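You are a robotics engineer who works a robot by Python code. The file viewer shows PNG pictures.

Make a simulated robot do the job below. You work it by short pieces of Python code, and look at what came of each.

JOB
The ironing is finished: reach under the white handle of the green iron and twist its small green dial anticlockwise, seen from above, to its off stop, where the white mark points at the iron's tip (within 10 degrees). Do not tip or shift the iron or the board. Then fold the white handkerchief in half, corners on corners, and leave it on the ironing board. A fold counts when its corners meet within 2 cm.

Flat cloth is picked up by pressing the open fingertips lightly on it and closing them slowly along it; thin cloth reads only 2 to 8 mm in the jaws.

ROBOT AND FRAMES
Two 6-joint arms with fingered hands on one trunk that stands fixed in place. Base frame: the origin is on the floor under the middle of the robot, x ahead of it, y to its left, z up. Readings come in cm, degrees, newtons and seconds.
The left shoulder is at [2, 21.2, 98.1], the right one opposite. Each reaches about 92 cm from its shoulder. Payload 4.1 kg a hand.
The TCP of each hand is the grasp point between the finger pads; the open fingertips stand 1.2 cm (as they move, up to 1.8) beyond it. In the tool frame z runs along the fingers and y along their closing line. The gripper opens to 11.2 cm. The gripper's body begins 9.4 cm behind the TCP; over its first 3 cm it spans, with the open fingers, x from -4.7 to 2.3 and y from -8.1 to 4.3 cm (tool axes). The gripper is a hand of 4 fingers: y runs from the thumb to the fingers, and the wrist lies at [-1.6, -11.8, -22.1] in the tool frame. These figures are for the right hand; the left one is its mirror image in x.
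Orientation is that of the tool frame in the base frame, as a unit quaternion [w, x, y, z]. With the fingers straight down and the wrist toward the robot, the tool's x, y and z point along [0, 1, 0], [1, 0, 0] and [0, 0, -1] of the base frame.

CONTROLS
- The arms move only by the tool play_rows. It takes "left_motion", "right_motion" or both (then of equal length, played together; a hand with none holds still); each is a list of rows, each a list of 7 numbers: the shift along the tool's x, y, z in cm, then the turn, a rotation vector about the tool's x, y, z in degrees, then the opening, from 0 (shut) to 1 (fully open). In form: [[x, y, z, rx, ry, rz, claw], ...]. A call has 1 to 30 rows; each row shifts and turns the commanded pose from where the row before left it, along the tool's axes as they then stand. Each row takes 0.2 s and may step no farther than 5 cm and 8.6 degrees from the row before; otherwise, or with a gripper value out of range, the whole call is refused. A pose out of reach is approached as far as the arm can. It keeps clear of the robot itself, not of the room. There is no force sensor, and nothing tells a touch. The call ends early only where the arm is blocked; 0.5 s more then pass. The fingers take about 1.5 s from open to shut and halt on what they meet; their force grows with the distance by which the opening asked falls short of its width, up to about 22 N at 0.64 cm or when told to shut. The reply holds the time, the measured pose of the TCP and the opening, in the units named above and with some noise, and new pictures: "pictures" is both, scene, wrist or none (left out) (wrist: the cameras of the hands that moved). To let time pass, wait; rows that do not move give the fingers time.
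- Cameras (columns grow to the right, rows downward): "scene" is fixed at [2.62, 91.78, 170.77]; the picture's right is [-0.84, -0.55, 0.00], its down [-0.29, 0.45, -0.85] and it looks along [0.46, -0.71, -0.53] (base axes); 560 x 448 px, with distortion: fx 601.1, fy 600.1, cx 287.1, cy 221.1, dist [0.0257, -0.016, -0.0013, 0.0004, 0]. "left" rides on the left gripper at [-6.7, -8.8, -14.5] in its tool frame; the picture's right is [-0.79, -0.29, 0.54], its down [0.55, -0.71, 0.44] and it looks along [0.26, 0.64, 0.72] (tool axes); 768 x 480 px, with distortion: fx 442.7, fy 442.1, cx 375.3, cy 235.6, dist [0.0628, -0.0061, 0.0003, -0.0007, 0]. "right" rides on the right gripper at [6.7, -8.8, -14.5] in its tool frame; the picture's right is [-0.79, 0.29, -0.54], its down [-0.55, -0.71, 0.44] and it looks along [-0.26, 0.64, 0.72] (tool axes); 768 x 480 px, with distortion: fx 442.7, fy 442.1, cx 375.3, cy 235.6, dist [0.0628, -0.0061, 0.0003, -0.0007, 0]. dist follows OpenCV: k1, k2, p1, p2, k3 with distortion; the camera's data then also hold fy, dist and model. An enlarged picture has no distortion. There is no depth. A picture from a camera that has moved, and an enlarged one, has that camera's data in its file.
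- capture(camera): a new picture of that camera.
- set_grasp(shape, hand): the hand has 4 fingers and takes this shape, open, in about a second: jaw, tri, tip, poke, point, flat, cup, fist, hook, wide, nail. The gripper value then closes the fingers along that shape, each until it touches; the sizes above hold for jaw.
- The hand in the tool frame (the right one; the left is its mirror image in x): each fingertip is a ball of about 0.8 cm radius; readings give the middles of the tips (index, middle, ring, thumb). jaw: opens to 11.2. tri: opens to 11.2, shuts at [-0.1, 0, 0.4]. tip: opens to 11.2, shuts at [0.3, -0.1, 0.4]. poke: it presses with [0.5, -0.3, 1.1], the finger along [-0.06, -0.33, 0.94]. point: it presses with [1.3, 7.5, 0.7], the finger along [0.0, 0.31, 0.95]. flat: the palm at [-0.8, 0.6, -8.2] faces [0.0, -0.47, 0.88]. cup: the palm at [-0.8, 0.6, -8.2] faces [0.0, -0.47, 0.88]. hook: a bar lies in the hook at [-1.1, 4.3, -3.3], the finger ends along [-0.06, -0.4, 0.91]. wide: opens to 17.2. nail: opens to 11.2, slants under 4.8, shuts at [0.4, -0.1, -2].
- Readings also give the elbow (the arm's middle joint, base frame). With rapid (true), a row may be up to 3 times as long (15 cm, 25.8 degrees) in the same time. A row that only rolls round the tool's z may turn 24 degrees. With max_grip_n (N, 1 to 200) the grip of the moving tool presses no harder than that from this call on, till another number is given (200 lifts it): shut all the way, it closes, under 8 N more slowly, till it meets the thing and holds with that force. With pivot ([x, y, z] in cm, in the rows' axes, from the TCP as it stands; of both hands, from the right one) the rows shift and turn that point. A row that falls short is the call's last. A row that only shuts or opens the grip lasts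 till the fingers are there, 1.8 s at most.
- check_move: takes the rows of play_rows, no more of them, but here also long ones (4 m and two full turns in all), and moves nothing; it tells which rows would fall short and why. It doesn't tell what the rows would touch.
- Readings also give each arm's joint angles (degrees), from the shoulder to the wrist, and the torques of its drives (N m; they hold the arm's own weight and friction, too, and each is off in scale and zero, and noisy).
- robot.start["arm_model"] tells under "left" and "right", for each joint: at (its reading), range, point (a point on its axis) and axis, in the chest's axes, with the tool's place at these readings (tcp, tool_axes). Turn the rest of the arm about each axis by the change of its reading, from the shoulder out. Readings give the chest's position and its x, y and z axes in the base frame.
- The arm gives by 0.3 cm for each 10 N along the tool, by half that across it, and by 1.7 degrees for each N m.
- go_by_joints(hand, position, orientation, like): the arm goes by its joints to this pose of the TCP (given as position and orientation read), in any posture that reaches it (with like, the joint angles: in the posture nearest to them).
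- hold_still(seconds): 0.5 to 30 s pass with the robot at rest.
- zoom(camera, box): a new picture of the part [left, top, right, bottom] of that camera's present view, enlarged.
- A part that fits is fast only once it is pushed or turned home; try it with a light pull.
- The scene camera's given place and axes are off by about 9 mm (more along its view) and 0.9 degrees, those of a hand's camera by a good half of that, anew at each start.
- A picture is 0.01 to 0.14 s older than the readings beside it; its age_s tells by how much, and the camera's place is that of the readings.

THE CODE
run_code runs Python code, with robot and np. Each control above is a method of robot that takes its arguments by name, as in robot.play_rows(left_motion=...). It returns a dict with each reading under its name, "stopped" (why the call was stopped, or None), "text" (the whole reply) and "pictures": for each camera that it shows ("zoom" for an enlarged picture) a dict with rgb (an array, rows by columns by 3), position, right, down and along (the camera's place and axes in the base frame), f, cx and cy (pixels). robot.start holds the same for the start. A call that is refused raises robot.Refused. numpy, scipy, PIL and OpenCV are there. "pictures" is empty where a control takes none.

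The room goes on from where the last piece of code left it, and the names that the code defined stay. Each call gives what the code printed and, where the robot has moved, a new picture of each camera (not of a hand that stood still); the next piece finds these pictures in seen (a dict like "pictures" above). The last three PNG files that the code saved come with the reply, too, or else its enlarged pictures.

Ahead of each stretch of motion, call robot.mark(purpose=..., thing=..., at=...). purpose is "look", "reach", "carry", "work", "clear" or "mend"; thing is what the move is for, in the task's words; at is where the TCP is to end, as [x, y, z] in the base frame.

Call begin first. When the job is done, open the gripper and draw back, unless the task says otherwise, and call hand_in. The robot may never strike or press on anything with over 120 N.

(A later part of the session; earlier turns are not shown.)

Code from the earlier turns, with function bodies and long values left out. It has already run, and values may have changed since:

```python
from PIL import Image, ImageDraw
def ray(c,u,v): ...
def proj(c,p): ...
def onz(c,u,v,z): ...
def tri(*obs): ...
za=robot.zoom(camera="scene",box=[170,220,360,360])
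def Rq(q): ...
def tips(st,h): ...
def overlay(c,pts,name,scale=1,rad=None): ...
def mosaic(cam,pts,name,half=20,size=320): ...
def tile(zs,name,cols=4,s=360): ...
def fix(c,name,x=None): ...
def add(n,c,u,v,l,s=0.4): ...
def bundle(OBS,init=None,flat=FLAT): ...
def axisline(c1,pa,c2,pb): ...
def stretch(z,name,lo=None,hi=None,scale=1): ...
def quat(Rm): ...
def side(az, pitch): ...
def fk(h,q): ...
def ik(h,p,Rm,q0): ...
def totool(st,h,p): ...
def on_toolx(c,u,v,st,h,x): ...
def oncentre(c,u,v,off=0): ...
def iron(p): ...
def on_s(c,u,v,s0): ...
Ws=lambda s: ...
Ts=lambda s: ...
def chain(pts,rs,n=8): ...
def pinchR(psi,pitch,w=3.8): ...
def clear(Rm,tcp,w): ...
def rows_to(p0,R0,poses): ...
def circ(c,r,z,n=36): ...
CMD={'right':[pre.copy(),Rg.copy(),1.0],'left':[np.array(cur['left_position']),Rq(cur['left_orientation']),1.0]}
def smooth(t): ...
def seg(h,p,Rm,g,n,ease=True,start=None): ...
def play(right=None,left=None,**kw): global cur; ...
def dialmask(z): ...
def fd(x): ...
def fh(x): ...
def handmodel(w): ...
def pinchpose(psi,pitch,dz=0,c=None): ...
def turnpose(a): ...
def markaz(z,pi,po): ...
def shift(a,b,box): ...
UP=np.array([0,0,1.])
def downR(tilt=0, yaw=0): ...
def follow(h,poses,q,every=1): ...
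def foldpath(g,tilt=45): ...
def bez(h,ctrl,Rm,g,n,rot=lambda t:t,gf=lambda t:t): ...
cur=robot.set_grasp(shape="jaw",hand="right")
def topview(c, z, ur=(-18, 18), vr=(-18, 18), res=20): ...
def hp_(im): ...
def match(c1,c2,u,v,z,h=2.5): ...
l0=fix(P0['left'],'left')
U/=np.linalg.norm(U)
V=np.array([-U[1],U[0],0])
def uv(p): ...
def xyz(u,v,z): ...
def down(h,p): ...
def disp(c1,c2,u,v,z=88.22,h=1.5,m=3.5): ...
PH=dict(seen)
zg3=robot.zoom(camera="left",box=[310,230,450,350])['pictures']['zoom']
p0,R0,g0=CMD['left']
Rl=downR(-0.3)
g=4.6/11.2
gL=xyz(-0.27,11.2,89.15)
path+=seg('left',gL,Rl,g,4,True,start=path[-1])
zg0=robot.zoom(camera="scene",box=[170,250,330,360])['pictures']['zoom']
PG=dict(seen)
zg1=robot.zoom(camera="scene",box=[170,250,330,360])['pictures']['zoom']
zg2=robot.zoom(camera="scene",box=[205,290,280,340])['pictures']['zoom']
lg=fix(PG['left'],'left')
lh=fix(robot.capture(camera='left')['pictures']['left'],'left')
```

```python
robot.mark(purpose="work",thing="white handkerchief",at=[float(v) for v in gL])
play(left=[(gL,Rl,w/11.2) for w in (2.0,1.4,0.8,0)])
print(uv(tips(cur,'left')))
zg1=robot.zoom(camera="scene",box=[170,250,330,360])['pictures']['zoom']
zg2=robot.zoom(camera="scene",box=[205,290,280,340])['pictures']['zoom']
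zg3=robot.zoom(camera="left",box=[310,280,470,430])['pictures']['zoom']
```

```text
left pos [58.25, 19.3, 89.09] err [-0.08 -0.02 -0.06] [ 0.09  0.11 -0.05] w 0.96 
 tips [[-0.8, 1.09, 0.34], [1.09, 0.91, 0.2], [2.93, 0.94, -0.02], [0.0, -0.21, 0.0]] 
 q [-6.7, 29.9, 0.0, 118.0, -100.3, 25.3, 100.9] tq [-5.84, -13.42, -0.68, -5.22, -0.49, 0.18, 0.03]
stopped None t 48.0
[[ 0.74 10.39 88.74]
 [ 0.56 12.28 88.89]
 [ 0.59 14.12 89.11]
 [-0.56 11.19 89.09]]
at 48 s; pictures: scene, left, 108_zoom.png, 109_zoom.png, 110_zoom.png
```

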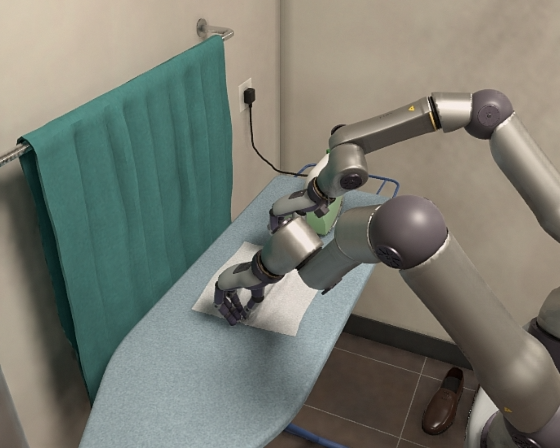

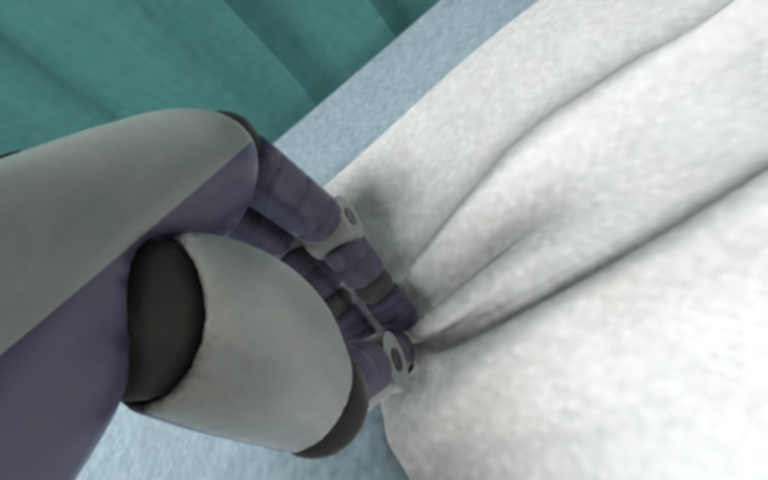

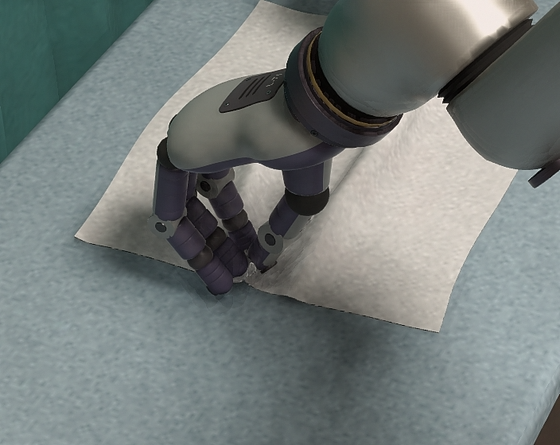

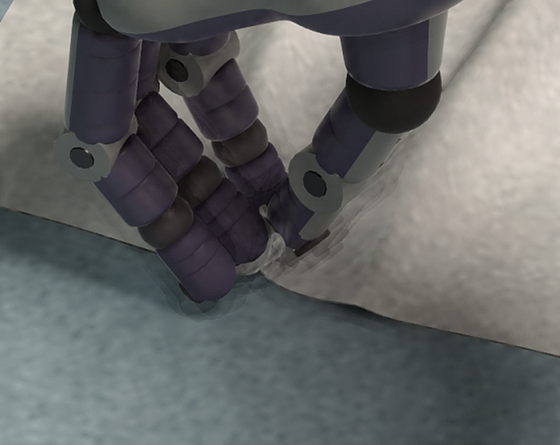

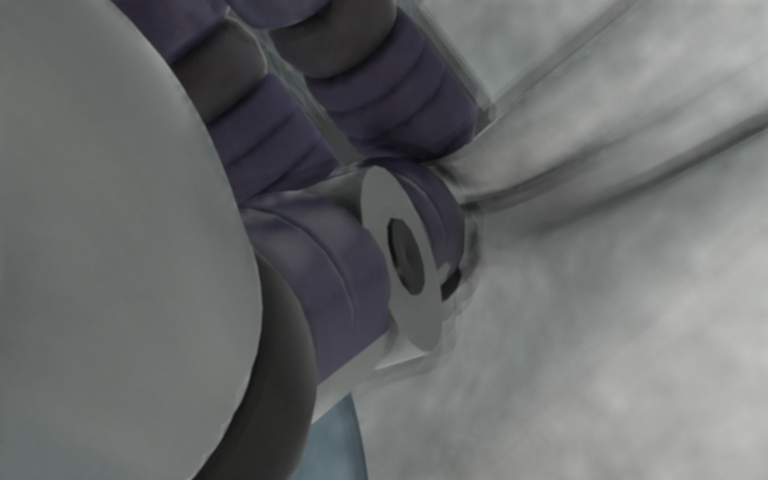

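```python
stI=cur;PI=dict(seen)
f=fix(zg1,'scene')
print('FL',uv(onz(f,75,238,88.35)),'NL',uv(onz(f,440,332,88.25)),'FR',uv(onz(f,259,1,88.25)),'pinch edge',uv(onz(f,248,283,88.3)))
f0=fix(zg0,'scene')
print('before: FL',uv(onz(f0,50,223,88.35)),'NL',uv(onz(f0,463,330,88.25)))
zw=robot.zoom(camera="scene",box=[170,220,360,360])['pictures']['zoom']
rI=robot.capture(camera='right')['pictures']['right']
ims=[topview(fix(PI['left'],'left'),88.25,res=14),topview(fix(rI,'right'),88.25,res=14),topview(fix(zw,'scene'),88.25,res=14),topview(fix(za['pictures']['zoom'],'scene'),88.25,res=14)]
Image.fromarray(np.vstack([np.hstack(ims[:2]),np.hstack(ims[2:])])).save('a.png')
print(uv(tips(cur,'right')))
```

```text
FL [10.44 13.57 88.35] NL [-11.91  11.61  88.25] FR [ 12.04 -12.28  88.25] pinch edge [-0.45 12.65 88.3 ]
before: FL [12.48 13.07 88.35] NL [-13.    10.93  88.25]
[[  0.7   -9.5   91.84]
 [  0.84 -11.36  91.83]
 [  0.43 -13.11  92.1 ]
 [ -0.02 -10.26  92.  ]]
at 48 s; pictures: a.png
```

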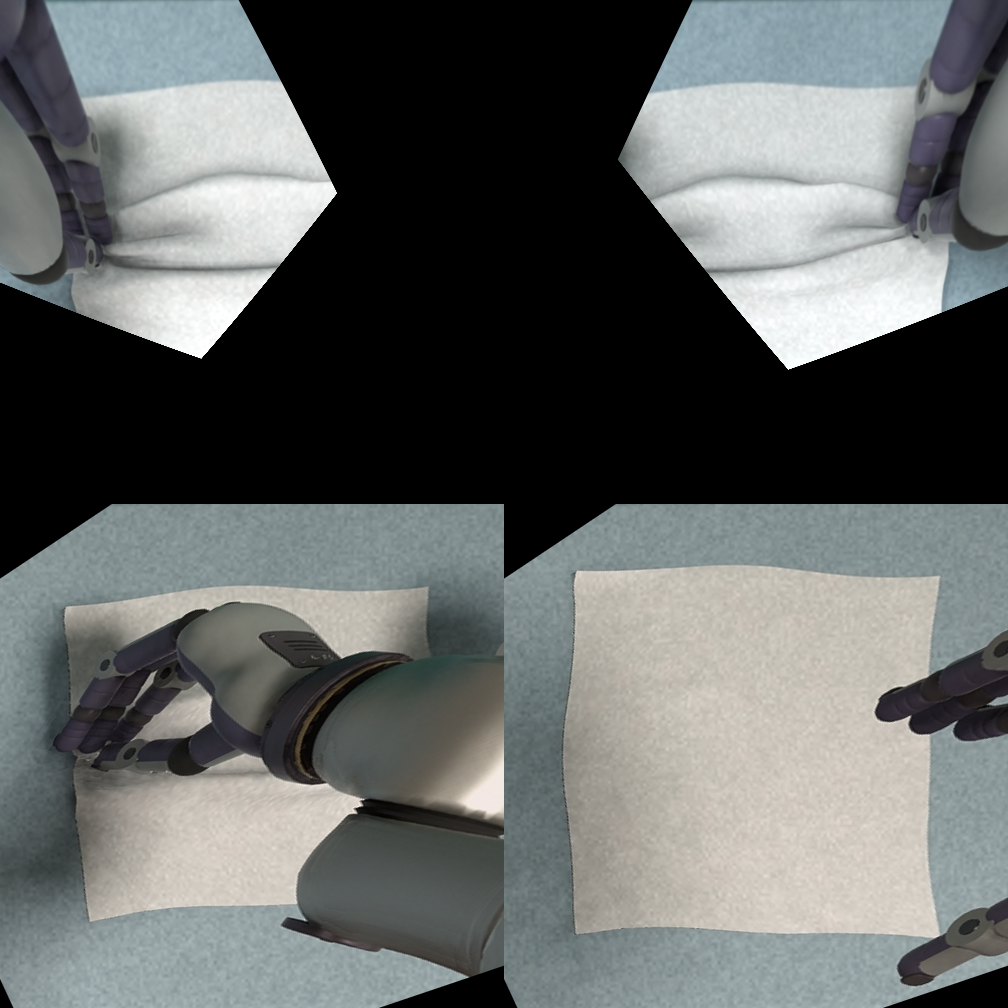

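```python
gR=xyz(1.05,-10.2,89.2);Rr=downR(0);g=3.6/11.2
robot.mark(purpose="mend",thing="white handkerchief",at=[float(v) for v in gR])
p0,R0,_=CMD['right']
p1=p0.copy();p1[2]=89.75
path=seg('right',p1,Rr,0,4)
path+=seg('right',gR+UP*0.75,Rr,g,4,False,start=path[-1])
play(right=path)
print(uv(tips(cur,'right')))
zw=robot.zoom(camera="scene",box=[200,220,360,340])['pictures']['zoom']
zr=robot.zoom(camera="right",box=[260,230,460,420])['pictures']['zoom']
```

```text
right pos [62.69, -1.84, 89.92] err [ 0.05 -0.16 -0.03] [-0.16 -0.01  0.11] w 3.38 
 tips [[0.81, 2.52, 0.46], [-1.13, 2.61, 0.36], [-3.11, 2.59, 0.06], [-0.01, -2.66, 0.33]] 
 q [-17.1, 46.3, 0.0, 75.8, 136.9, -32.0, -145.7] tq [-7.52, -18.5, -0.54, -6.24, 0.5, 0.76, 0.13]
stopped None t 50.2
[[  3.6   -9.55  89.46]
 [  3.69 -11.49  89.56]
 [  3.68 -13.47  89.87]
 [ -1.58 -10.38  89.59]]
at 50 s; pictures: scene, right, 115_zoom.png, 116_zoom.png
```

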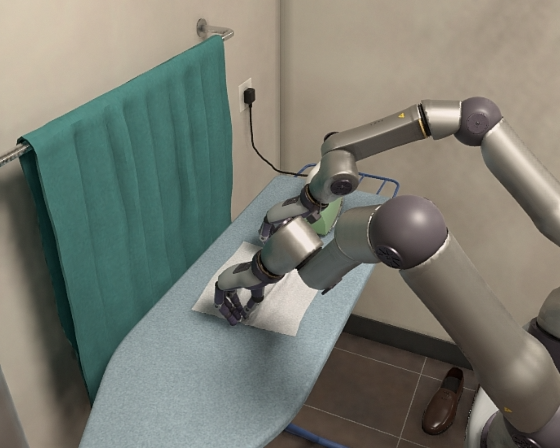

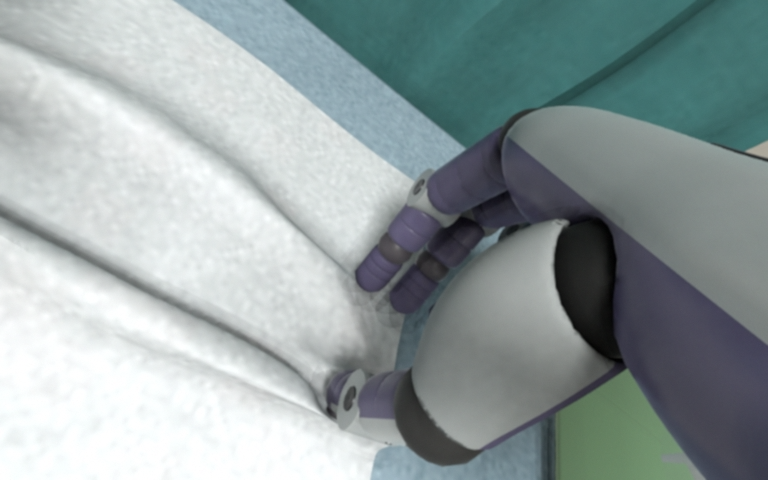

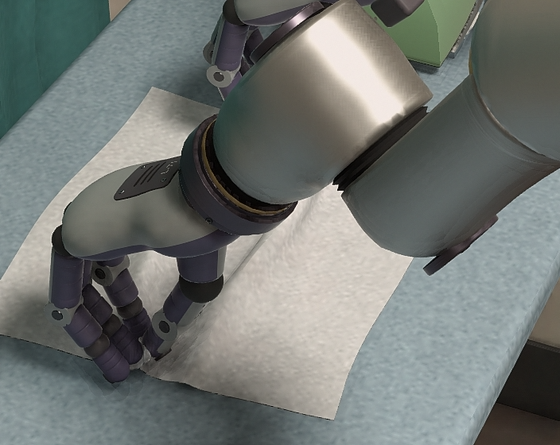

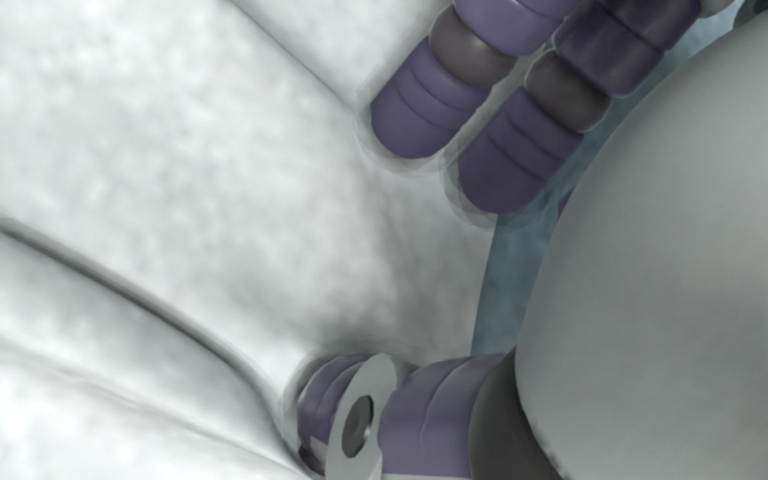

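```python
stJ=cur;PJ=dict(seen);f=fix(zw,'scene')
print('FR',uv(onz(f,152,87,88.25)),'NL',uv(onz(f,334,420,88.25)),'near edge',[uv(onz(f,*p,88.25)) for p in [(360,345),(411,259)]])
rJ=fix(PJ['right'],'right')
ims=[topview(rJ,88.25,(-14,16),(-18,6),res=22),topview(f,88.25,(-14,16),(-18,6),res=22)]
im=Image.fromarray(np.hstack(ims));d=ImageDraw.Draw(im)
for u in range(-12,16,2): d.line([(0,(16-u)*22),(12,(16-u)*22)],fill='red');d.text((14,(16-u)*22-5),str(u),fill='red')
for v in range(-16,6,2): d.line([((6-v)*22,0),((6-v)*22,12)],fill='red');d.text(((6-v)*22-5,14),str(v),fill='red')
im.save('a.png')
for u in (11,8,5,2,0,-4,-5):
    print(u,[disp(l0,rJ,u,v,h=1.3,m=4) for v in (-2,-5,-8)])
```

```text
FR [ 12.26 -12.4   88.25] NL [-11.87  11.66  88.25] near edge [array([-10.76,   5.43,  88.25]), array([-10.53,  -2.98,  88.25])]
11 [(0.78, -1.35, 0.45), (0.83, -1.15, 0.5), (0.61, -0.95, 0.5)]
8 [(0.53, -1.15, 0.25), (0.73, -1.1, 0.25), (0.58, -0.9, 0.3)]
5 [(0.34, 2.2, 1.05), (0.36, 1.85, -0.45), (0.52, -0.45, -3.2)]
2 [(0.77, -0.35, -0.3), (0.84, -0.2, -0.3), (0.5, -0.2, -0.3)]
0 [(0.31, -1.2, 3.85), (0.34, 2.65, -2.5), (0.28, 1.75, -0.5)]
-4 [(0.72, -3.75, 3.95), (0.34, 3.95, -3.75), (0.3, 2.95, -3.1)]
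-5 [(1.0, -2.9, 3.8), (0.58, -4.0, -2.9), (0.58, -4.05, -1.3)]
at 50 s; pictures: a.png
```

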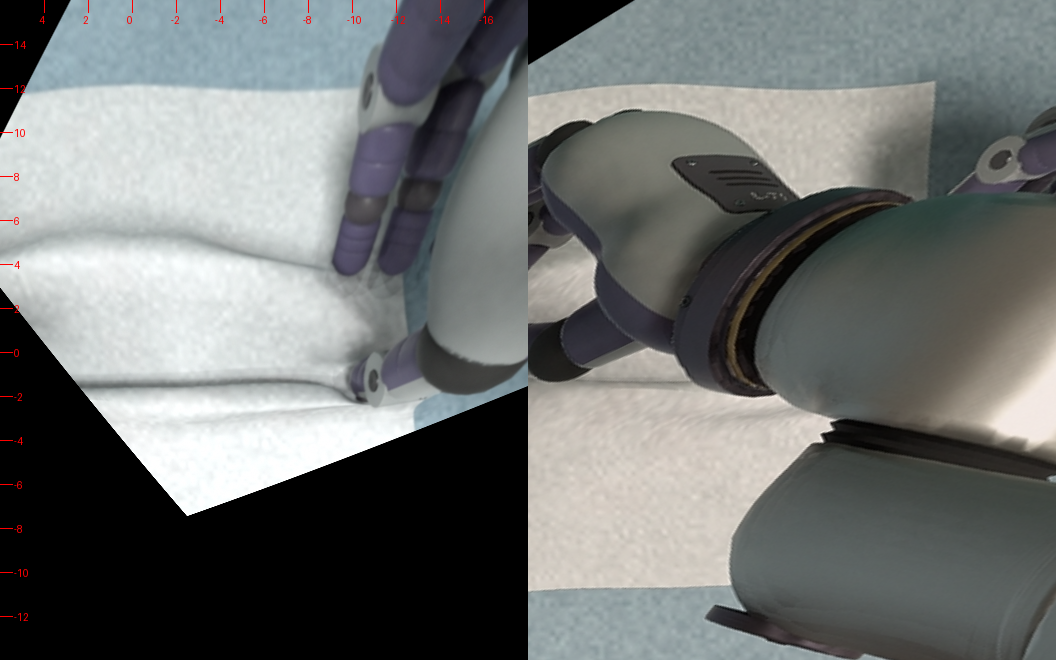

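```python
Rr=downR(0.4);p0,R0,g0=CMD['right']
a=p0.copy();a[2]=89.25
gR=xyz(2.9,-10.0,89.2)
robot.mark(purpose="mend",thing="white handkerchief",at=[float(v) for v in gR])
path=seg('right',a,Rr,g0,2,False)
b=a+3.2*U+0.3*V
path+=seg('right',b,Rr,g0,6,True,start=path[-1])
path+=seg('right',b+UP*0.9,Rr,g0,2,False,start=path[-1])
path+=seg('right',gR+UP*1.0,Rr,4.6/11.2,2,False,start=path[-1])
play(right=path)
print(uv(tips(cur,'right')))
zw=robot.zoom(camera="scene",box=[200,220,360,340])['pictures']['zoom']
rK=fix(robot.capture(camera='right')['pictures']['right'],'right')
for u in (11,8,5,2,0,-2,-4):
    print(u,[disp(l0,rK,u,v,h=1.3,m=4) for v in (-2,-5,-8)])
def gridview(cs,ur,vr,res,name,z=88.25):
    im=Image.fromarray(np.hstack([topview(c,z,ur,vr,res=res) for c in cs]));d=ImageDraw.Draw(im);W=im.width//len(cs)
    for k in range(len(cs)):
        for u in range(ur[0]+2,ur[1],2): d.line([(k*W,(ur[1]-u)*res),(k*W+12,(ur[1]-u)*res)],fill='red');d.text((k*W+14,(ur[1]-u)*res-5),str(u),fill='red')
        for v in range(vr[0]+2,vr[1],2): d.line([(k*W+(vr[1]-v)*res,0),(k*W+(vr[1]-v)*res,12)],fill='red');d.text((k*W+(vr[1]-v)*res-5,14),str(v),fill='red')
    im.save(name)
gridview([rK,fix(zw,'scene')],(-14,18),(-18,6),22,'a.png')
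```

```text
right pos [64.49, -1.22, 90.17] err [ 0.05  0.01 -0.03] [ 0.14 -0.08  0.04] w 4.53 
 tips [[0.94, 3.02, 0.41], [-1.06, 3.17, 0.38], [-3.15, 3.24, 0.15], [-0.02, -3.13, 0.23]] 
 q [-16.9, 48.6, 0.0, 71.0, 139.4, -33.2, -148.7] tq [-8.19, -19.07, -0.55, -6.44, 0.48, 0.61, 0.14]
stopped None t 53.0
[[  5.97  -9.06  89.79]
 [  6.12 -11.06  89.82]
 [  6.19 -13.15  90.04]
 [ -0.18 -10.02  89.91]]
11 [(0.55, 0.1, 1.45), (0.56, 0.65, 1.5), (0.38, 1.15, 1.5)]
8 [(0.6, 0.15, 0.95), (0.44, 0.7, 0.85), (0.4, -1.4, -1.8)]
5 [(0.44, 0.65, 0.4), (0.36, -4.0, -0.65), (0.49, 2.3, -2.9)]
2 [(0.45, 0.5, -0.05), (0.54, 0.95, 0.0), (0.46, 1.5, 0.1)]
0 [(0.32, 1.4, 2.5), (0.33, 3.05, -0.9), (0.37, 4.0, 2.2)]
-2 [(0.33, 3.55, -3.75), (0.33, 1.35, -3.3), (0.31, 3.3, -3.45)]
-4 [(0.86, -2.3, 3.8), (0.59, -3.7, -0.55), (0.52, -3.9, 1.55)]
at 54 s; pictures: scene, right, a.png
```

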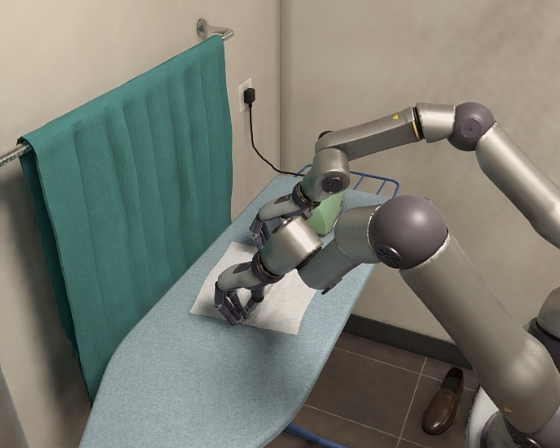

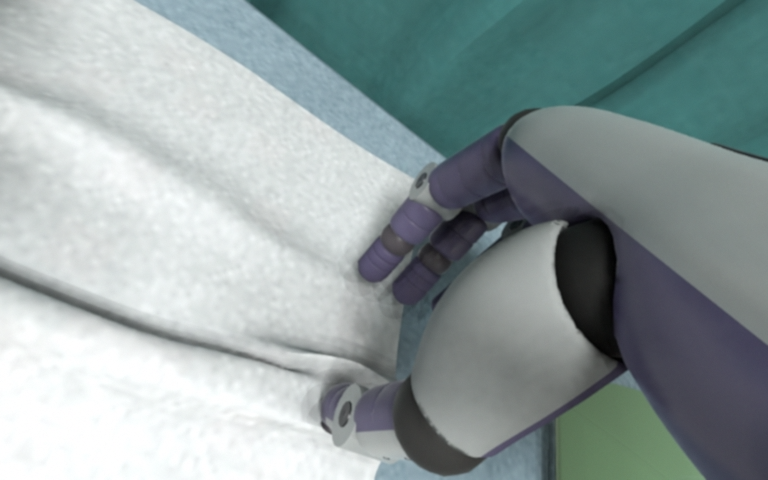

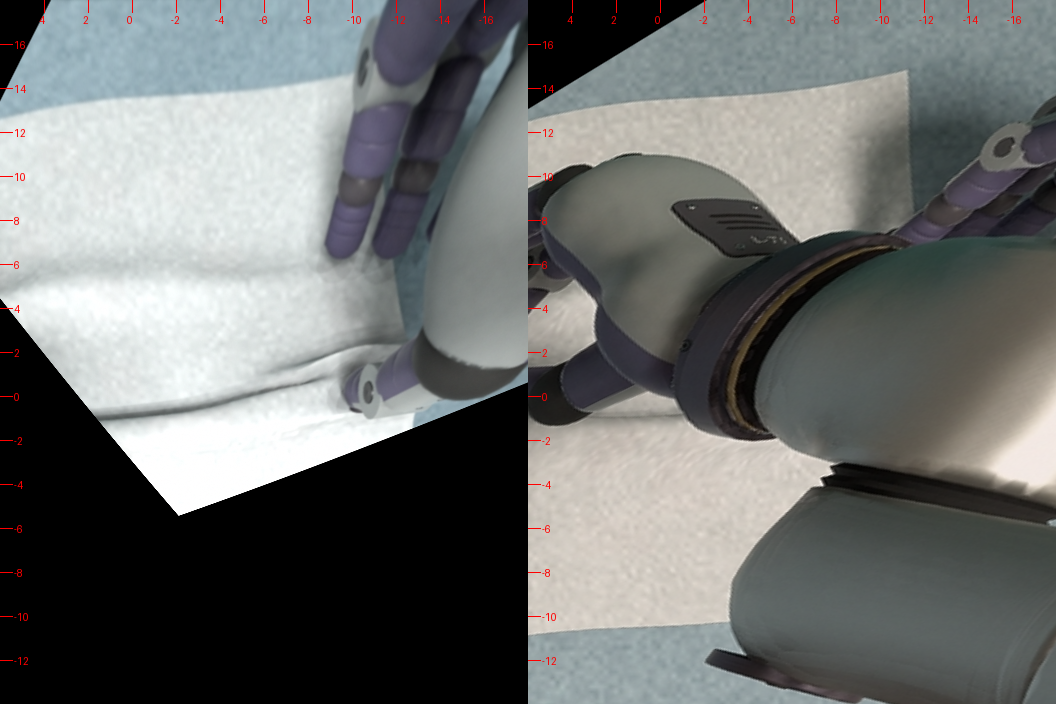

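```python
gR=xyz(2.6,-9.9,89.22);Rr=downR(0.6);g=4.6/11.2
robot.mark(purpose="work",thing="white handkerchief",at=[float(v) for v in gR])
path=seg('right',gR,Rr,g,4)
path+=[(gR,Rr,w/11.2) for w in (4.2,3.8,3.4,3.0)]
play(right=path)
print(uv(tips(cur,'right')))
zw=robot.zoom(camera="scene",box=[200,220,360,340])['pictures']['zoom']
rK2=fix(robot.capture(camera='right')['pictures']['right'],'right')
for u in (12,9,6,-1,-2.5):
    print(u,[disp(rK,rK2,u,v,h=1.1,m=2.5) for v in (-2,-5,-7.5)])
gridview([rK2,fix(zw,'scene')],(-14,18),(-18,6),22,'a.png')
```

```text
right pos [64.19, -1.17, 89.26] err [ 0.06 -0.    0.04] [0.11 0.12 0.04] w 2.59 
 tips [[0.79, 1.72, 0.33], [-1.13, 1.94, 0.26], [-3.0, 1.65, 0.05], [0.01, -1.14, 0.07]] 
 q [-16.8, 48.9, 0.0, 72.2, 137.9, -32.1, -147.0] tq [-7.8, -18.88, -0.38, -6.69, 0.55, 0.72, 0.11]
stopped None t 56.0
[[  4.38  -9.12  88.95]
 [  4.6  -11.04  89.01]
 [  4.31 -12.91  89.22]
 [  1.52  -9.9   89.18]]
12 [(0.93, -0.35, -0.25), (0.9, -0.45, -0.2), (0.74, -0.55, -0.25)]
9 [(0.9, -0.35, -0.15), (0.94, -0.45, -0.15), (0.71, -1.55, -0.7)]
6 [(0.77, 0.15, -0.0), (0.8, 0.1, -0.15), (0.58, -0.1, 2.5)]
-1 [(0.98, 0.2, -0.1), (0.92, 0.15, 0.1), (0.53, -0.0, 1.15)]
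-2.5 [(0.76, 1.0, -1.45), (0.54, 0.2, -0.05), (0.86, -0.3, -0.15)]
at 56 s; pictures: scene, right, a.png
```

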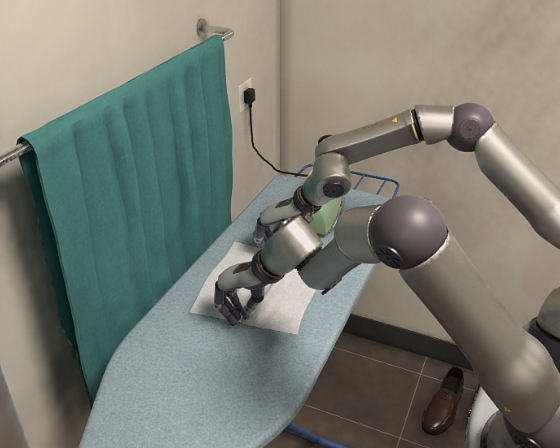

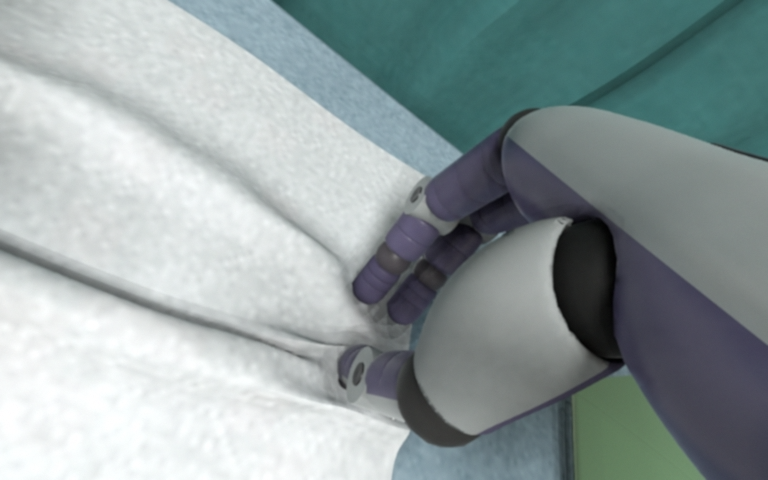

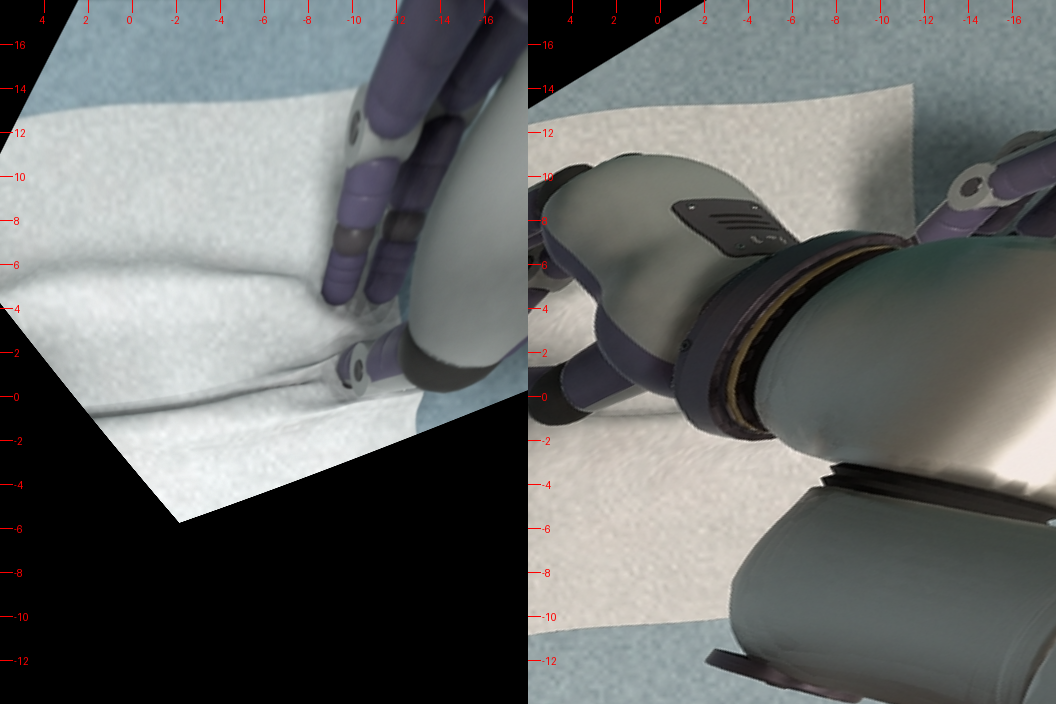

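```python
zr=robot.zoom(camera="right",box=[280,260,460,470])['pictures']['zoom']
stretch(zr,'a.png',120,245,1.5)
zl=robot.capture(camera='left')['pictures']['left']
Image.fromarray(zl['rgb']).save('b.png')
zq=robot.zoom(camera="scene",box=[235,200,315,270])['pictures']['zoom']
Image.fromarray(zq['rgb']).save('c.png')
```

```text
at 56 s; pictures: a.png, b.png, c.png
```

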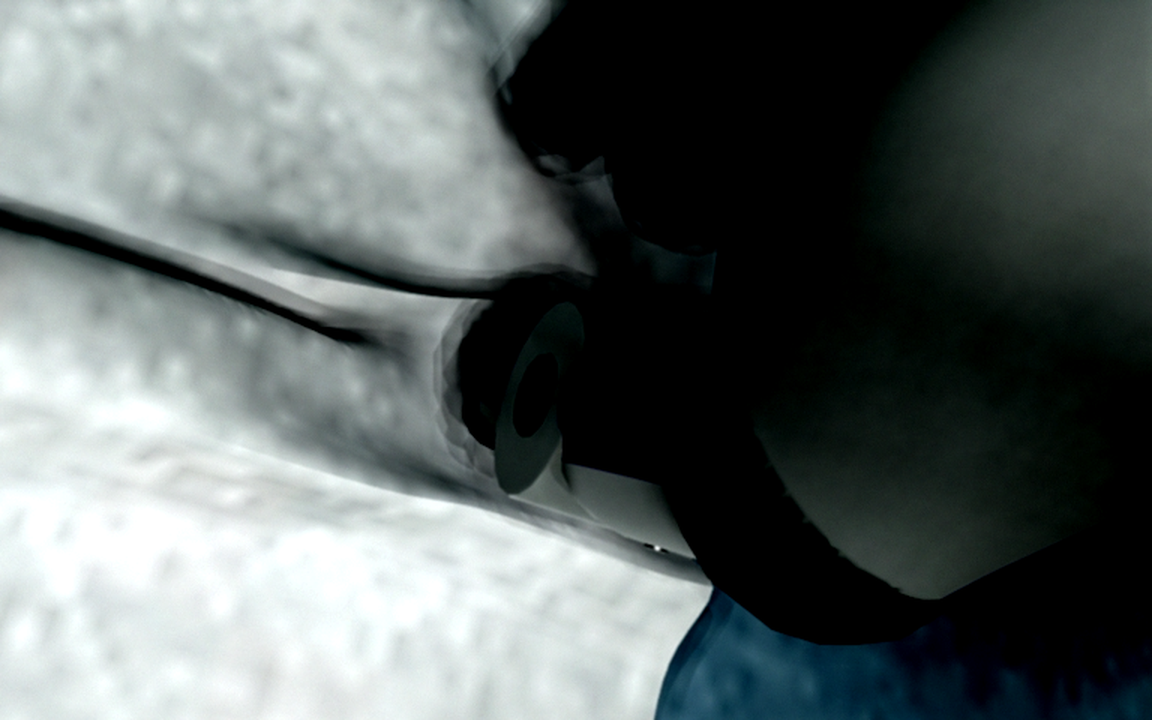

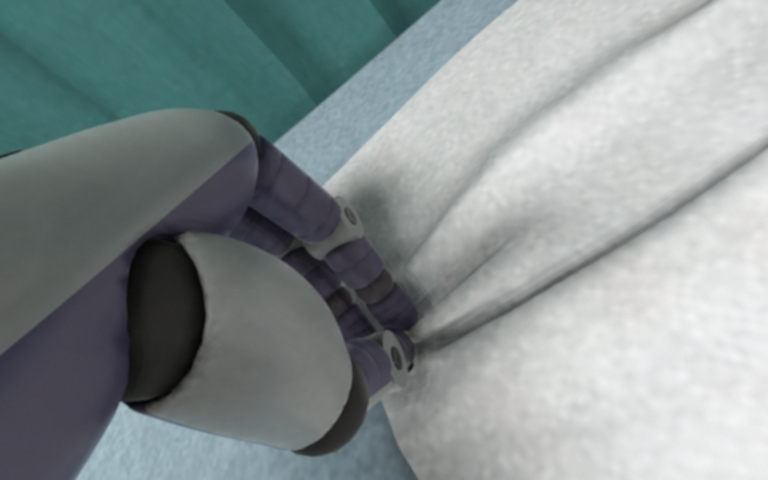

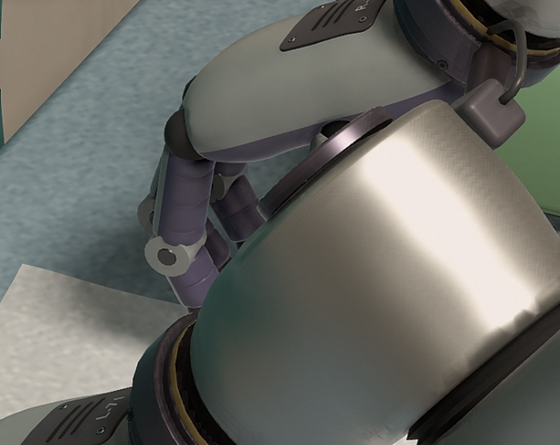

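```python
Rr2=downR(1.2);g1=gR-UP*0.14-0.25*U
robot.mark(purpose="work",thing="white handkerchief",at=[float(v) for v in g1])
path=seg('right',g1,Rr2,2.2/11.2,2,False)+[(g1,Rr2,w/11.2) for w in (1.7,1.2,0.7,0)]
play(right=path)
print(uv(tips(cur,'right')))
zw=robot.zoom(camera="scene",box=[200,220,360,340])['pictures']['zoom']
rK3=fix(robot.capture(camera='right')['pictures']['right'],'right')
for u in (12,9,-1,-2.5):
    print(u,[disp(rK2,rK3,u,v,h=1.1,m=2.5) for v in (-2,-5,-7.5)])
gridview([rK3,fix(zw,'scene')],(-14,18),(-18,6),22,'a.png')
```

```text
right pos [63.88, -1.38, 89.2] err [-0.   -0.17  0.12] [-0.   -0.02  0.04] w 0.84 
 tips [[0.68, 0.95, 0.29], [-1.02, 1.01, 0.21], [-2.92, 0.9, 0.01], [0.05, -0.13, -0.1]] 
 q [-17.1, 48.3, 0.0, 73.7, 135.8, -31.1, -144.8] tq [-7.51, -16.97, -0.31, -5.62, 0.52, 0.52, 0.14]
stopped None t 58.5
[[  3.28  -9.39  88.93]
 [  3.34 -11.09  89.01]
 [  3.22 -12.99  89.21]
 [  2.19 -10.02  89.3 ]]
12 [(0.64, -0.6, -0.35), (0.66, -0.65, -0.3), (0.74, -0.75, -0.3)]
9 [(0.92, -0.5, -0.25), (0.93, -0.6, -0.2), (0.67, 1.65, -1.75)]
-1 [(0.94, 0.45, -0.2), (0.91, 0.45, -0.15), (0.56, 1.9, -0.5)]
-2.5 [(0.68, 0.3, -0.15), (0.73, 0.35, -0.15), (0.62, 0.5, -2.5)]
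at 60 s; pictures: scene, right, a.png
```

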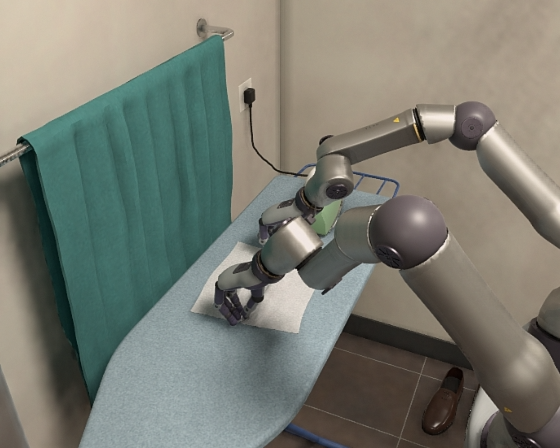

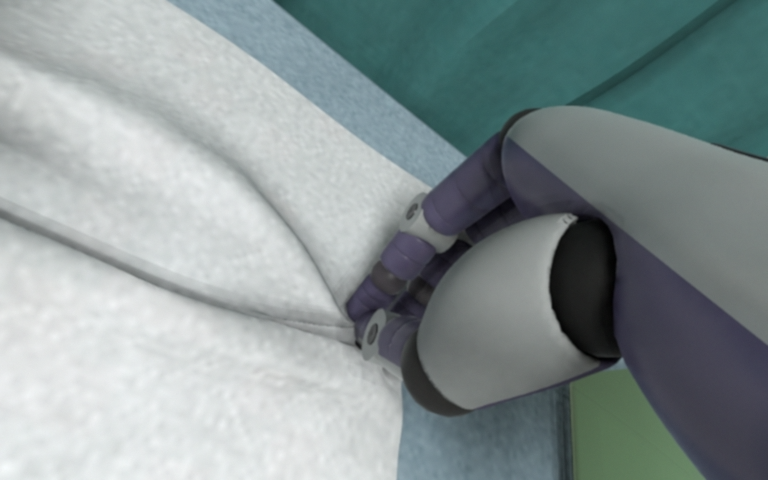

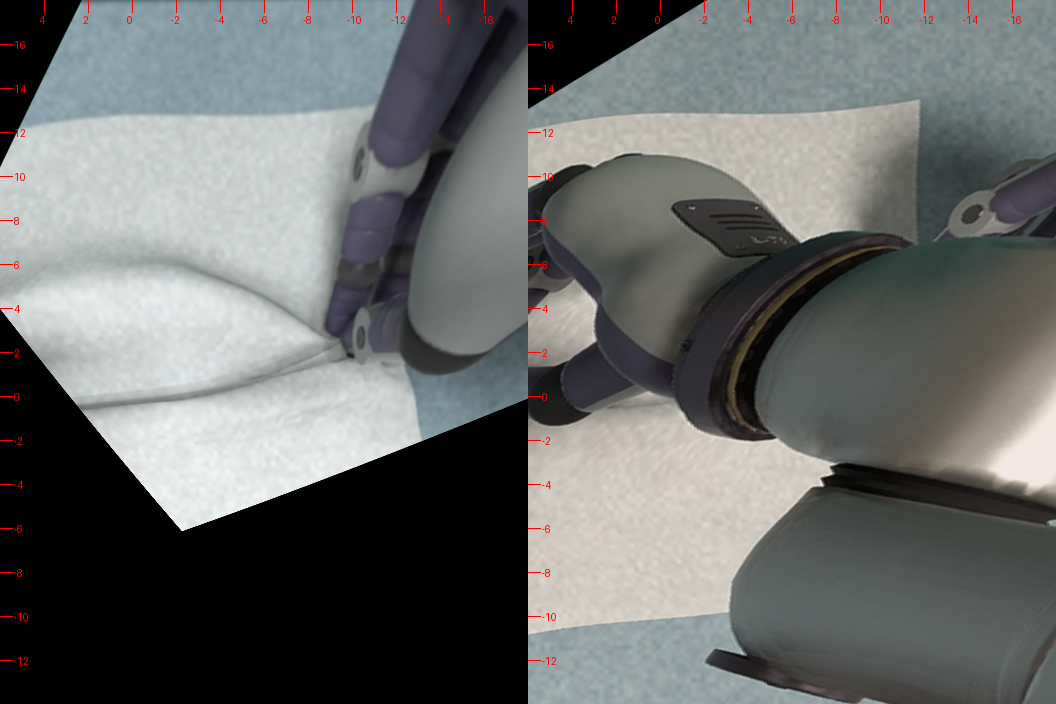

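```python
tR=xyz(4.6,-10.15,104.3);tL=xyz(4.75,11.25,104.3);Rt=downR(6)
follow('right',[(tR,Rt)],cur['right_joint angles']);follow('left',[(tL,Rt)],cur['left_joint angles'])
robot.mark(purpose="work",thing="white handkerchief",at=[float(v) for v in tR])
pr=bez('right',[CMD['right'][0]+UP*6-0.3*U,tR-UP*4,tR],Rt,0,14)
pl_=bez('left',[CMD['left'][0]+UP*6+2.0*U,tL-UP*4,tL],Rt,0,14)
print([round(float(np.linalg.norm(a[0]-b[0])),2) for a,b in zip(pr,pl_)],np.linalg.norm(CMD['right'][0]-CMD['left'][0]))
play(right=pr,left=pl_)
zw=robot.zoom(camera="scene",box=[170,200,340,340])['pictures']['zoom']
```

```text
[ 66.1  -1.1 104.3] [ -21.   44.    0.   57.  147.  -46. -159.] 0.0
   [ 63.3  20.1 104.3] [-16.  26.   0.  96. -63.  35.  62.] 0.0
[21.23, 21.2, 21.18, 21.18, 21.2, 21.22, 21.25, 21.29, 21.32, 21.35, 21.38, 21.39, 21.4, 21.4] 21.262156522798904
right pos [66.13, -1.33, 104.33] err [-0.02 -0.19  0.03] [ 0.14  0.08 -0.03] w 0.55 
 tips [[0.71, 0.86, 0.28], [-1.12, 0.91, 0.28], [-2.91, 0.55, -0.02], [0.0, -0.02, 0.04]] 
 q [-20.6, 43.4, 0.0, 56.8, 147.4, -46.0, -159.4] tq [-8.08, -18.25, -0.48, -7.42, 0.7, 0.82, 0.18]
left pos [63.32, 20.08, 104.28] err [ 0.03  0.01 -0.02] [-0.11  0.14 -0.04] w 0.75 
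 tips [[-0.72, 1.09, 0.44], [1.09, 0.91, 0.2], [2.92, 0.75, 0.04], [0.0, -0.21, 0.0]] 
 q [-16.0, 25.9, 0.0, 96.0, -62.8, 35.2, 62.3] tq [-6.29, -13.61, -0.66, -7.34, -1.28, -0.63, 0.13]
stopped None t 62.9
at 64 s; pictures: scene, right, left, 134_zoom.png
```

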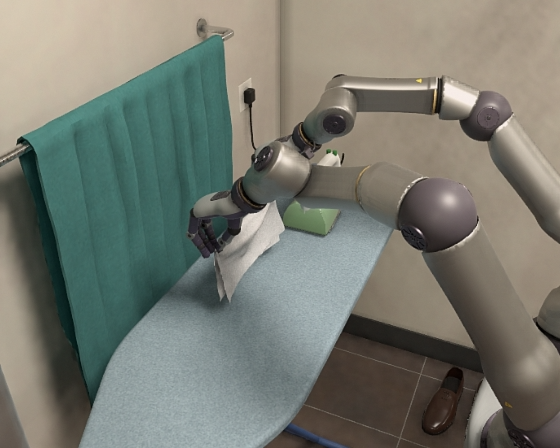

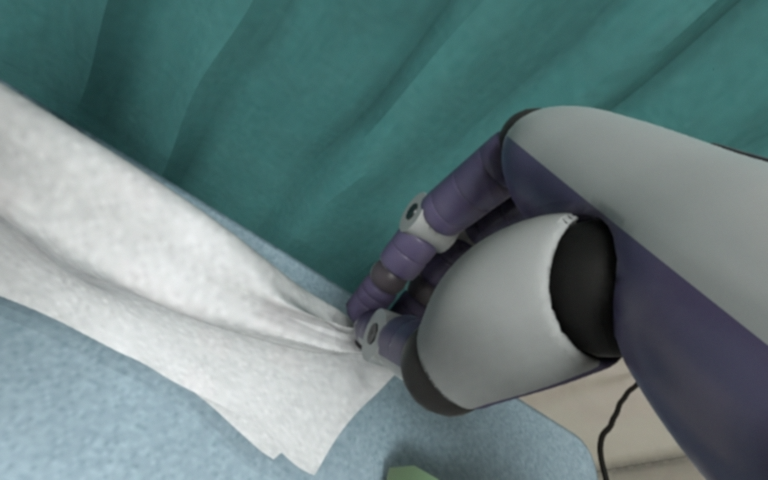

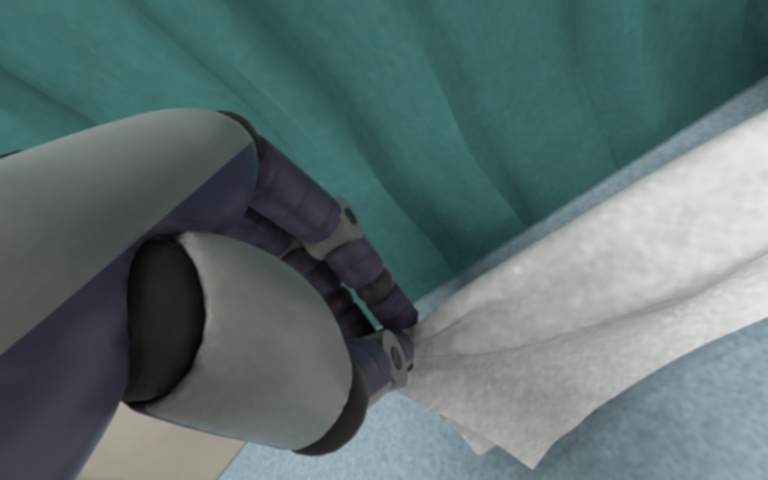

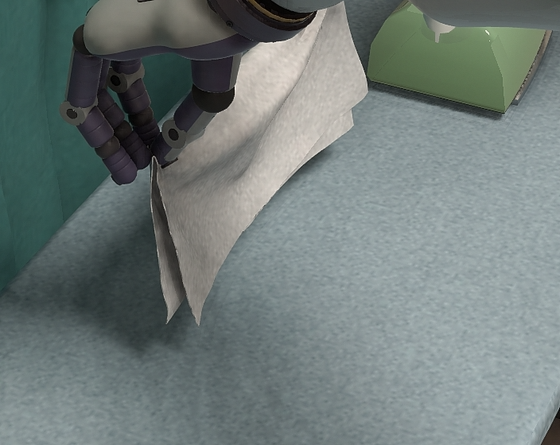

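```python
stM=cur;PM=dict(seen)
zr=robot.zoom(camera="right",box=[190,330,430,480])['pictures']['zoom']
zl=robot.zoom(camera="left",box=[380,330,620,480])['pictures']['zoom']
zs=robot.zoom(camera="scene",box=[245,200,305,260])['pictures']['zoom']
f=fix(zw,'scene');lM=fix(PM['left'],'left');rM=fix(PM['right'],'right')
for n,a,b,c in [('FL',(167,324),(478,455),lM),('NL',(199,327),(532,468),lM),('a',(353,125),(314,474),rM),('b',(367,92),(274,459),rM),('c',(353,125),(274,459),rM),('d',(367,92),(314,474),rM)]:
    p,e=tri((f,*a),(c,*b));print(n,uv(p),e)
print(uv(tips(cur,'left')),uv(tips(cur,'right')))
```

```text
FL [ 3.95 13.4  92.7 ] [0.2, 0.2]
NL [ 2.82 11.39 91.23] [0.13, 0.13]
a [  4.58 -16.52  88.36] [0.5, 0.5]
b [  1.49 -11.18  95.6 ] [0.02, 0.02]
c [  3.04 -12.58  91.37] [0.21, 0.21]
d [  2.73 -14.44  93.19] [0.26, 0.26]
[[  5.91  10.53 103.95]
 [  5.71  12.34 104.17]
 [  5.53  14.17 104.31]
 [  4.57  11.25 104.26]] [[  5.44  -9.63 104.14]
 [  5.49 -11.46 104.14]
 [  5.1  -13.25 104.4 ]
 [  4.54 -10.34 104.29]]
at 69 s; pictures: 136_zoom.png, 137_zoom.png, 138_zoom.png
```

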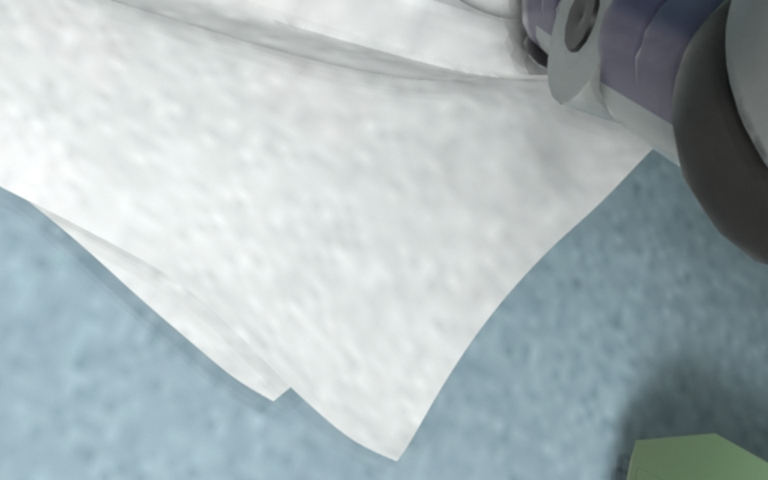

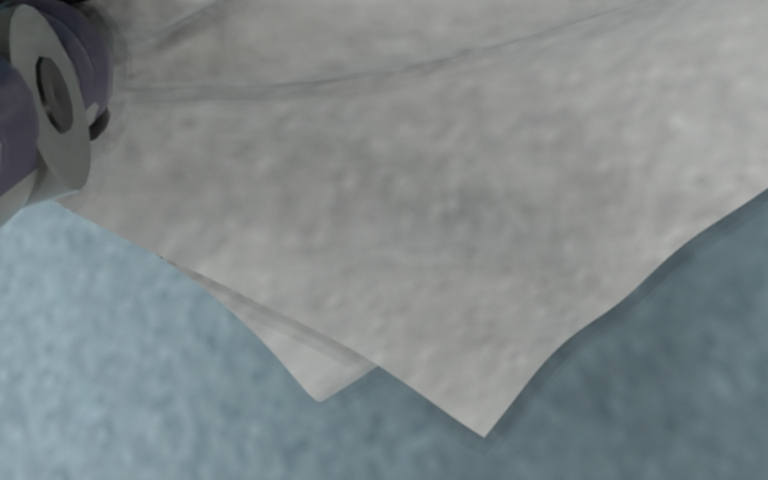

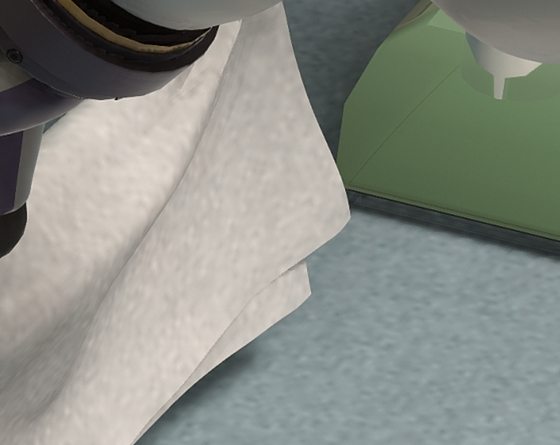

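```python
def laypath(h,uend,tilt,v,zend=90.0,n=18):
    p0=CMD[h][0];u0=uv(p0)[0]
    e=xyz(uend,v,zend)
    return bez(h,[xyz(u0-0.5,v,101.0),xyz(uend+4.5,v,zend+1.0),e],downR(tilt),0,n,rot=lambda t:t**1.3)
for uend,tilt in [(-9.5,25),(-9.5,30)]:
    pr=laypath('right',uend,tilt,-10.15);pl_=laypath('left',uend+.1,tilt,11.25)
    print(uend,tilt);follow('right',pr,cur['right_joint angles'],6);follow('left',pl_,cur['left_joint angles'],6)
    rr=rows_to(CMD['right'][0],CMD['right'][1],pr);rl=rows_to(CMD['left'][0],CMD['left'][1],pl_)
    print(robot.check_move(right_motion=rr,left_motion=rl)['text'])
print([uv(p[0]).round(1)[[0,2]].tolist() for p in pr])
```

```text
-9.5 25
   [63.7 -1.5 99.9] [ -21.   39.    0.   75.  134.  -32. -143.] 0.0
   [57.1 -2.4 93. ] [-27.  35.   0. 102.  79. -27. -81.] 0.0
   [52.2 -3.1 90. ] [-34.  35.   0. 123.  48. -45. -41.] 0.0
   [60.8 19.7 99.9] [-11.  23.   0. 113. -96.  28.  95.] 0.0
   [54.2 18.8 93. ] [  -3.   21.    0.  135. -146.   39.  142.] 0.0
   [49.3 18.1 90. ] [  -1.   24.    0.  150. -161.   61.  156.] 0.0
left hand would fall short: row 17, 18 (row 17: joint 3 at its end (1 is at the shoulder); short by 0.5 cm and 1.0 degrees; another posture of the arm reaches the last pose)
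left fingertips at the last pose, as now bent (base frame): [[50.5, 17.5, 90.0], [50.0, 19.3, 90.1], [49.6, 21.0, 90.2], [49.1, 18.0, 89.8]]
right fingertips at the last pose, as now bent (base frame): [[53.0, -2.4, 90.0], [53.3, -4.2, 90.1], [53.2, -6.0, 90.2], [52.2, -3.2, 89.9]]
-9.5 30
   [63.7 -1.5 99.9] [ -21.   38.    0.   76.  132.  -31. -141.] 0.0
   [57.1 -2.4 93. ] [-29.  35.   0. 105.  68. -30. -69.] 0.0
   [52.2 -3.1 90. ] [-35.  37.   0. 127.  41. -54. -33.] 0.0
   [60.8 19.7 99.9] [ -11.   22.    0.  114. -100.   28.   98.] 0.0
   [54.2 18.8 93. ] [  -3.   22.    0.  137. -151.   43.  146.] 0.0
   [49.3 18.1 90. ] [   0.   27.    0.  152. -165.   71.  159.] 0.0
left hand would fall short: row 16, 17, 18 (row 16: joint 3 at its end (1 is at the shoulder); short by 0.7 cm and 1.0 degrees; another posture of the arm reaches the last pose)
left fingertips at the last pose, as now bent (base frame): [[50.5, 17.5, 90.1], [50.0, 19.3, 90.2], [49.6, 21.0, 90.3], [49.1, 18.0, 89.8]]
right fingertips at the last pose, as now bent (base frame): [[52.9, -2.4, 90.1], [53.3, -4.2, 90.1], [53.1, -6.0, 90.2], [52.2, -3.2, 89.9]]
[[4.5, 103.9], [4.3, 103.4], [4.0, 102.7], [3.5, 101.9], [2.9, 100.9], [2.1, 99.9], [1.2, 98.7], [0.2, 97.5], [-1.0, 96.3], [-2.1, 95.1], [-3.3, 94.0], [-4.5, 93.0], [-5.6, 92.1], [-6.6, 91.4], [-7.5, 90.8], [-8.3, 90.4], [-9.0, 90.1], [-9.5, 90.0]]
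at 74 s; pictures: scene
```

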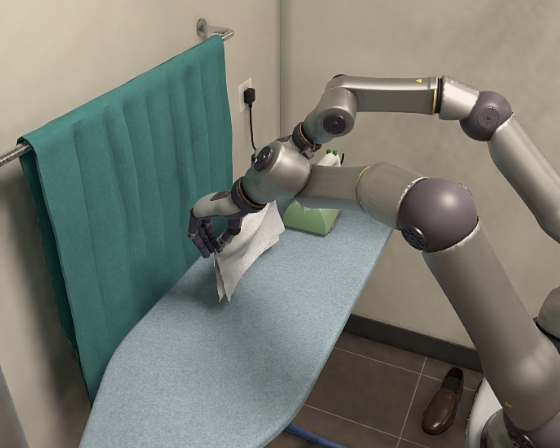

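```python
from scipy.interpolate import CubicSpline
W=np.array([[4.65,104.3],[7.6,103.4],[8.4,101.6],[6.5,100.3],[2.5,98.9],[-2,95.6],[-6.2,91.8],[-9.0,90.1]])
s_=np.r_[0,np.cumsum(np.linalg.norm(np.diff(W,axis=0),axis=1))];cs_=CubicSpline(s_,W,bc_type='natural')
n=24;pr=[];pl_=[]
for i in range(1,n+1):
    t=i/n;t=.35*smooth(t)+.65*t;u,z=cs_(t*s_[-1]);Rm=downR(6+10*t)
    pr.append((xyz(u-.05,-10.15,z),Rm,0));pl_.append((xyz(u+.1,11.25,z-.1*t),Rm,0))
rr=rows_to(CMD['right'][0],CMD['right'][1],pr);rl=rows_to(CMD['left'][0],CMD['left'][1],pl_)
ck=robot.check_move(right_motion=rr,left_motion=rl)['text'];print(ck)
if 'every row is in reach' in ck:
    robot.mark(purpose="work",thing="white handkerchief",at=[float(v) for v in pr[-1][0]])
    play(right=pr,left=pl_)
    zw=robot.zoom(camera="scene",box=[190,220,360,360])['pictures']['zoom']
```

```text
every row is in reach
left fingertips at the last pose, as now bent (base frame): [[51.0, 17.6, 89.8], [50.5, 19.3, 89.9], [50.1, 21.1, 90.1], [49.6, 18.1, 89.8]]
right fingertips at the last pose, as now bent (base frame): [[53.4, -2.3, 90.0], [53.8, -4.1, 90.0], [53.6, -5.9, 90.2], [52.7, -3.1, 90.0]]
right pos [52.55, -3.11, 90.1] err [-0.08 -0.06  0.  ] [-0.36 -0.07 -0.27] w 0.55 
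 tips [[0.71, 0.86, 0.28], [-1.12, 0.91, 0.28], [-2.91, 0.55, -0.02], [0.01, 0.03, -0.11]] 
 q [-29.8, 33.4, 0.0, 112.4, 69.4, -31.3, -66.9] tq [-5.79, -13.66, -0.36, -5.9, -0.54, -0.65, 0.11]
left pos [49.85, 18.21, 89.89] err [ 0.08  0.05 -0.11] [-0.03  0.19  0.2 ] w 0.75 
 tips [[-0.72, 1.09, 0.44], [1.09, 0.91, 0.2], [2.92, 0.75, 0.04], [0.0, -0.21, 0.0]] 
 q [-3.0, 21.3, 0.0, 143.8, -149.8, 44.9, 147.7] tq [-4.58, -10.76, -0.71, -4.34, -0.42, 1.35, 0.07]
stopped None t 83.5
at 84 s; pictures: scene, right, left, 144_zoom.png
```

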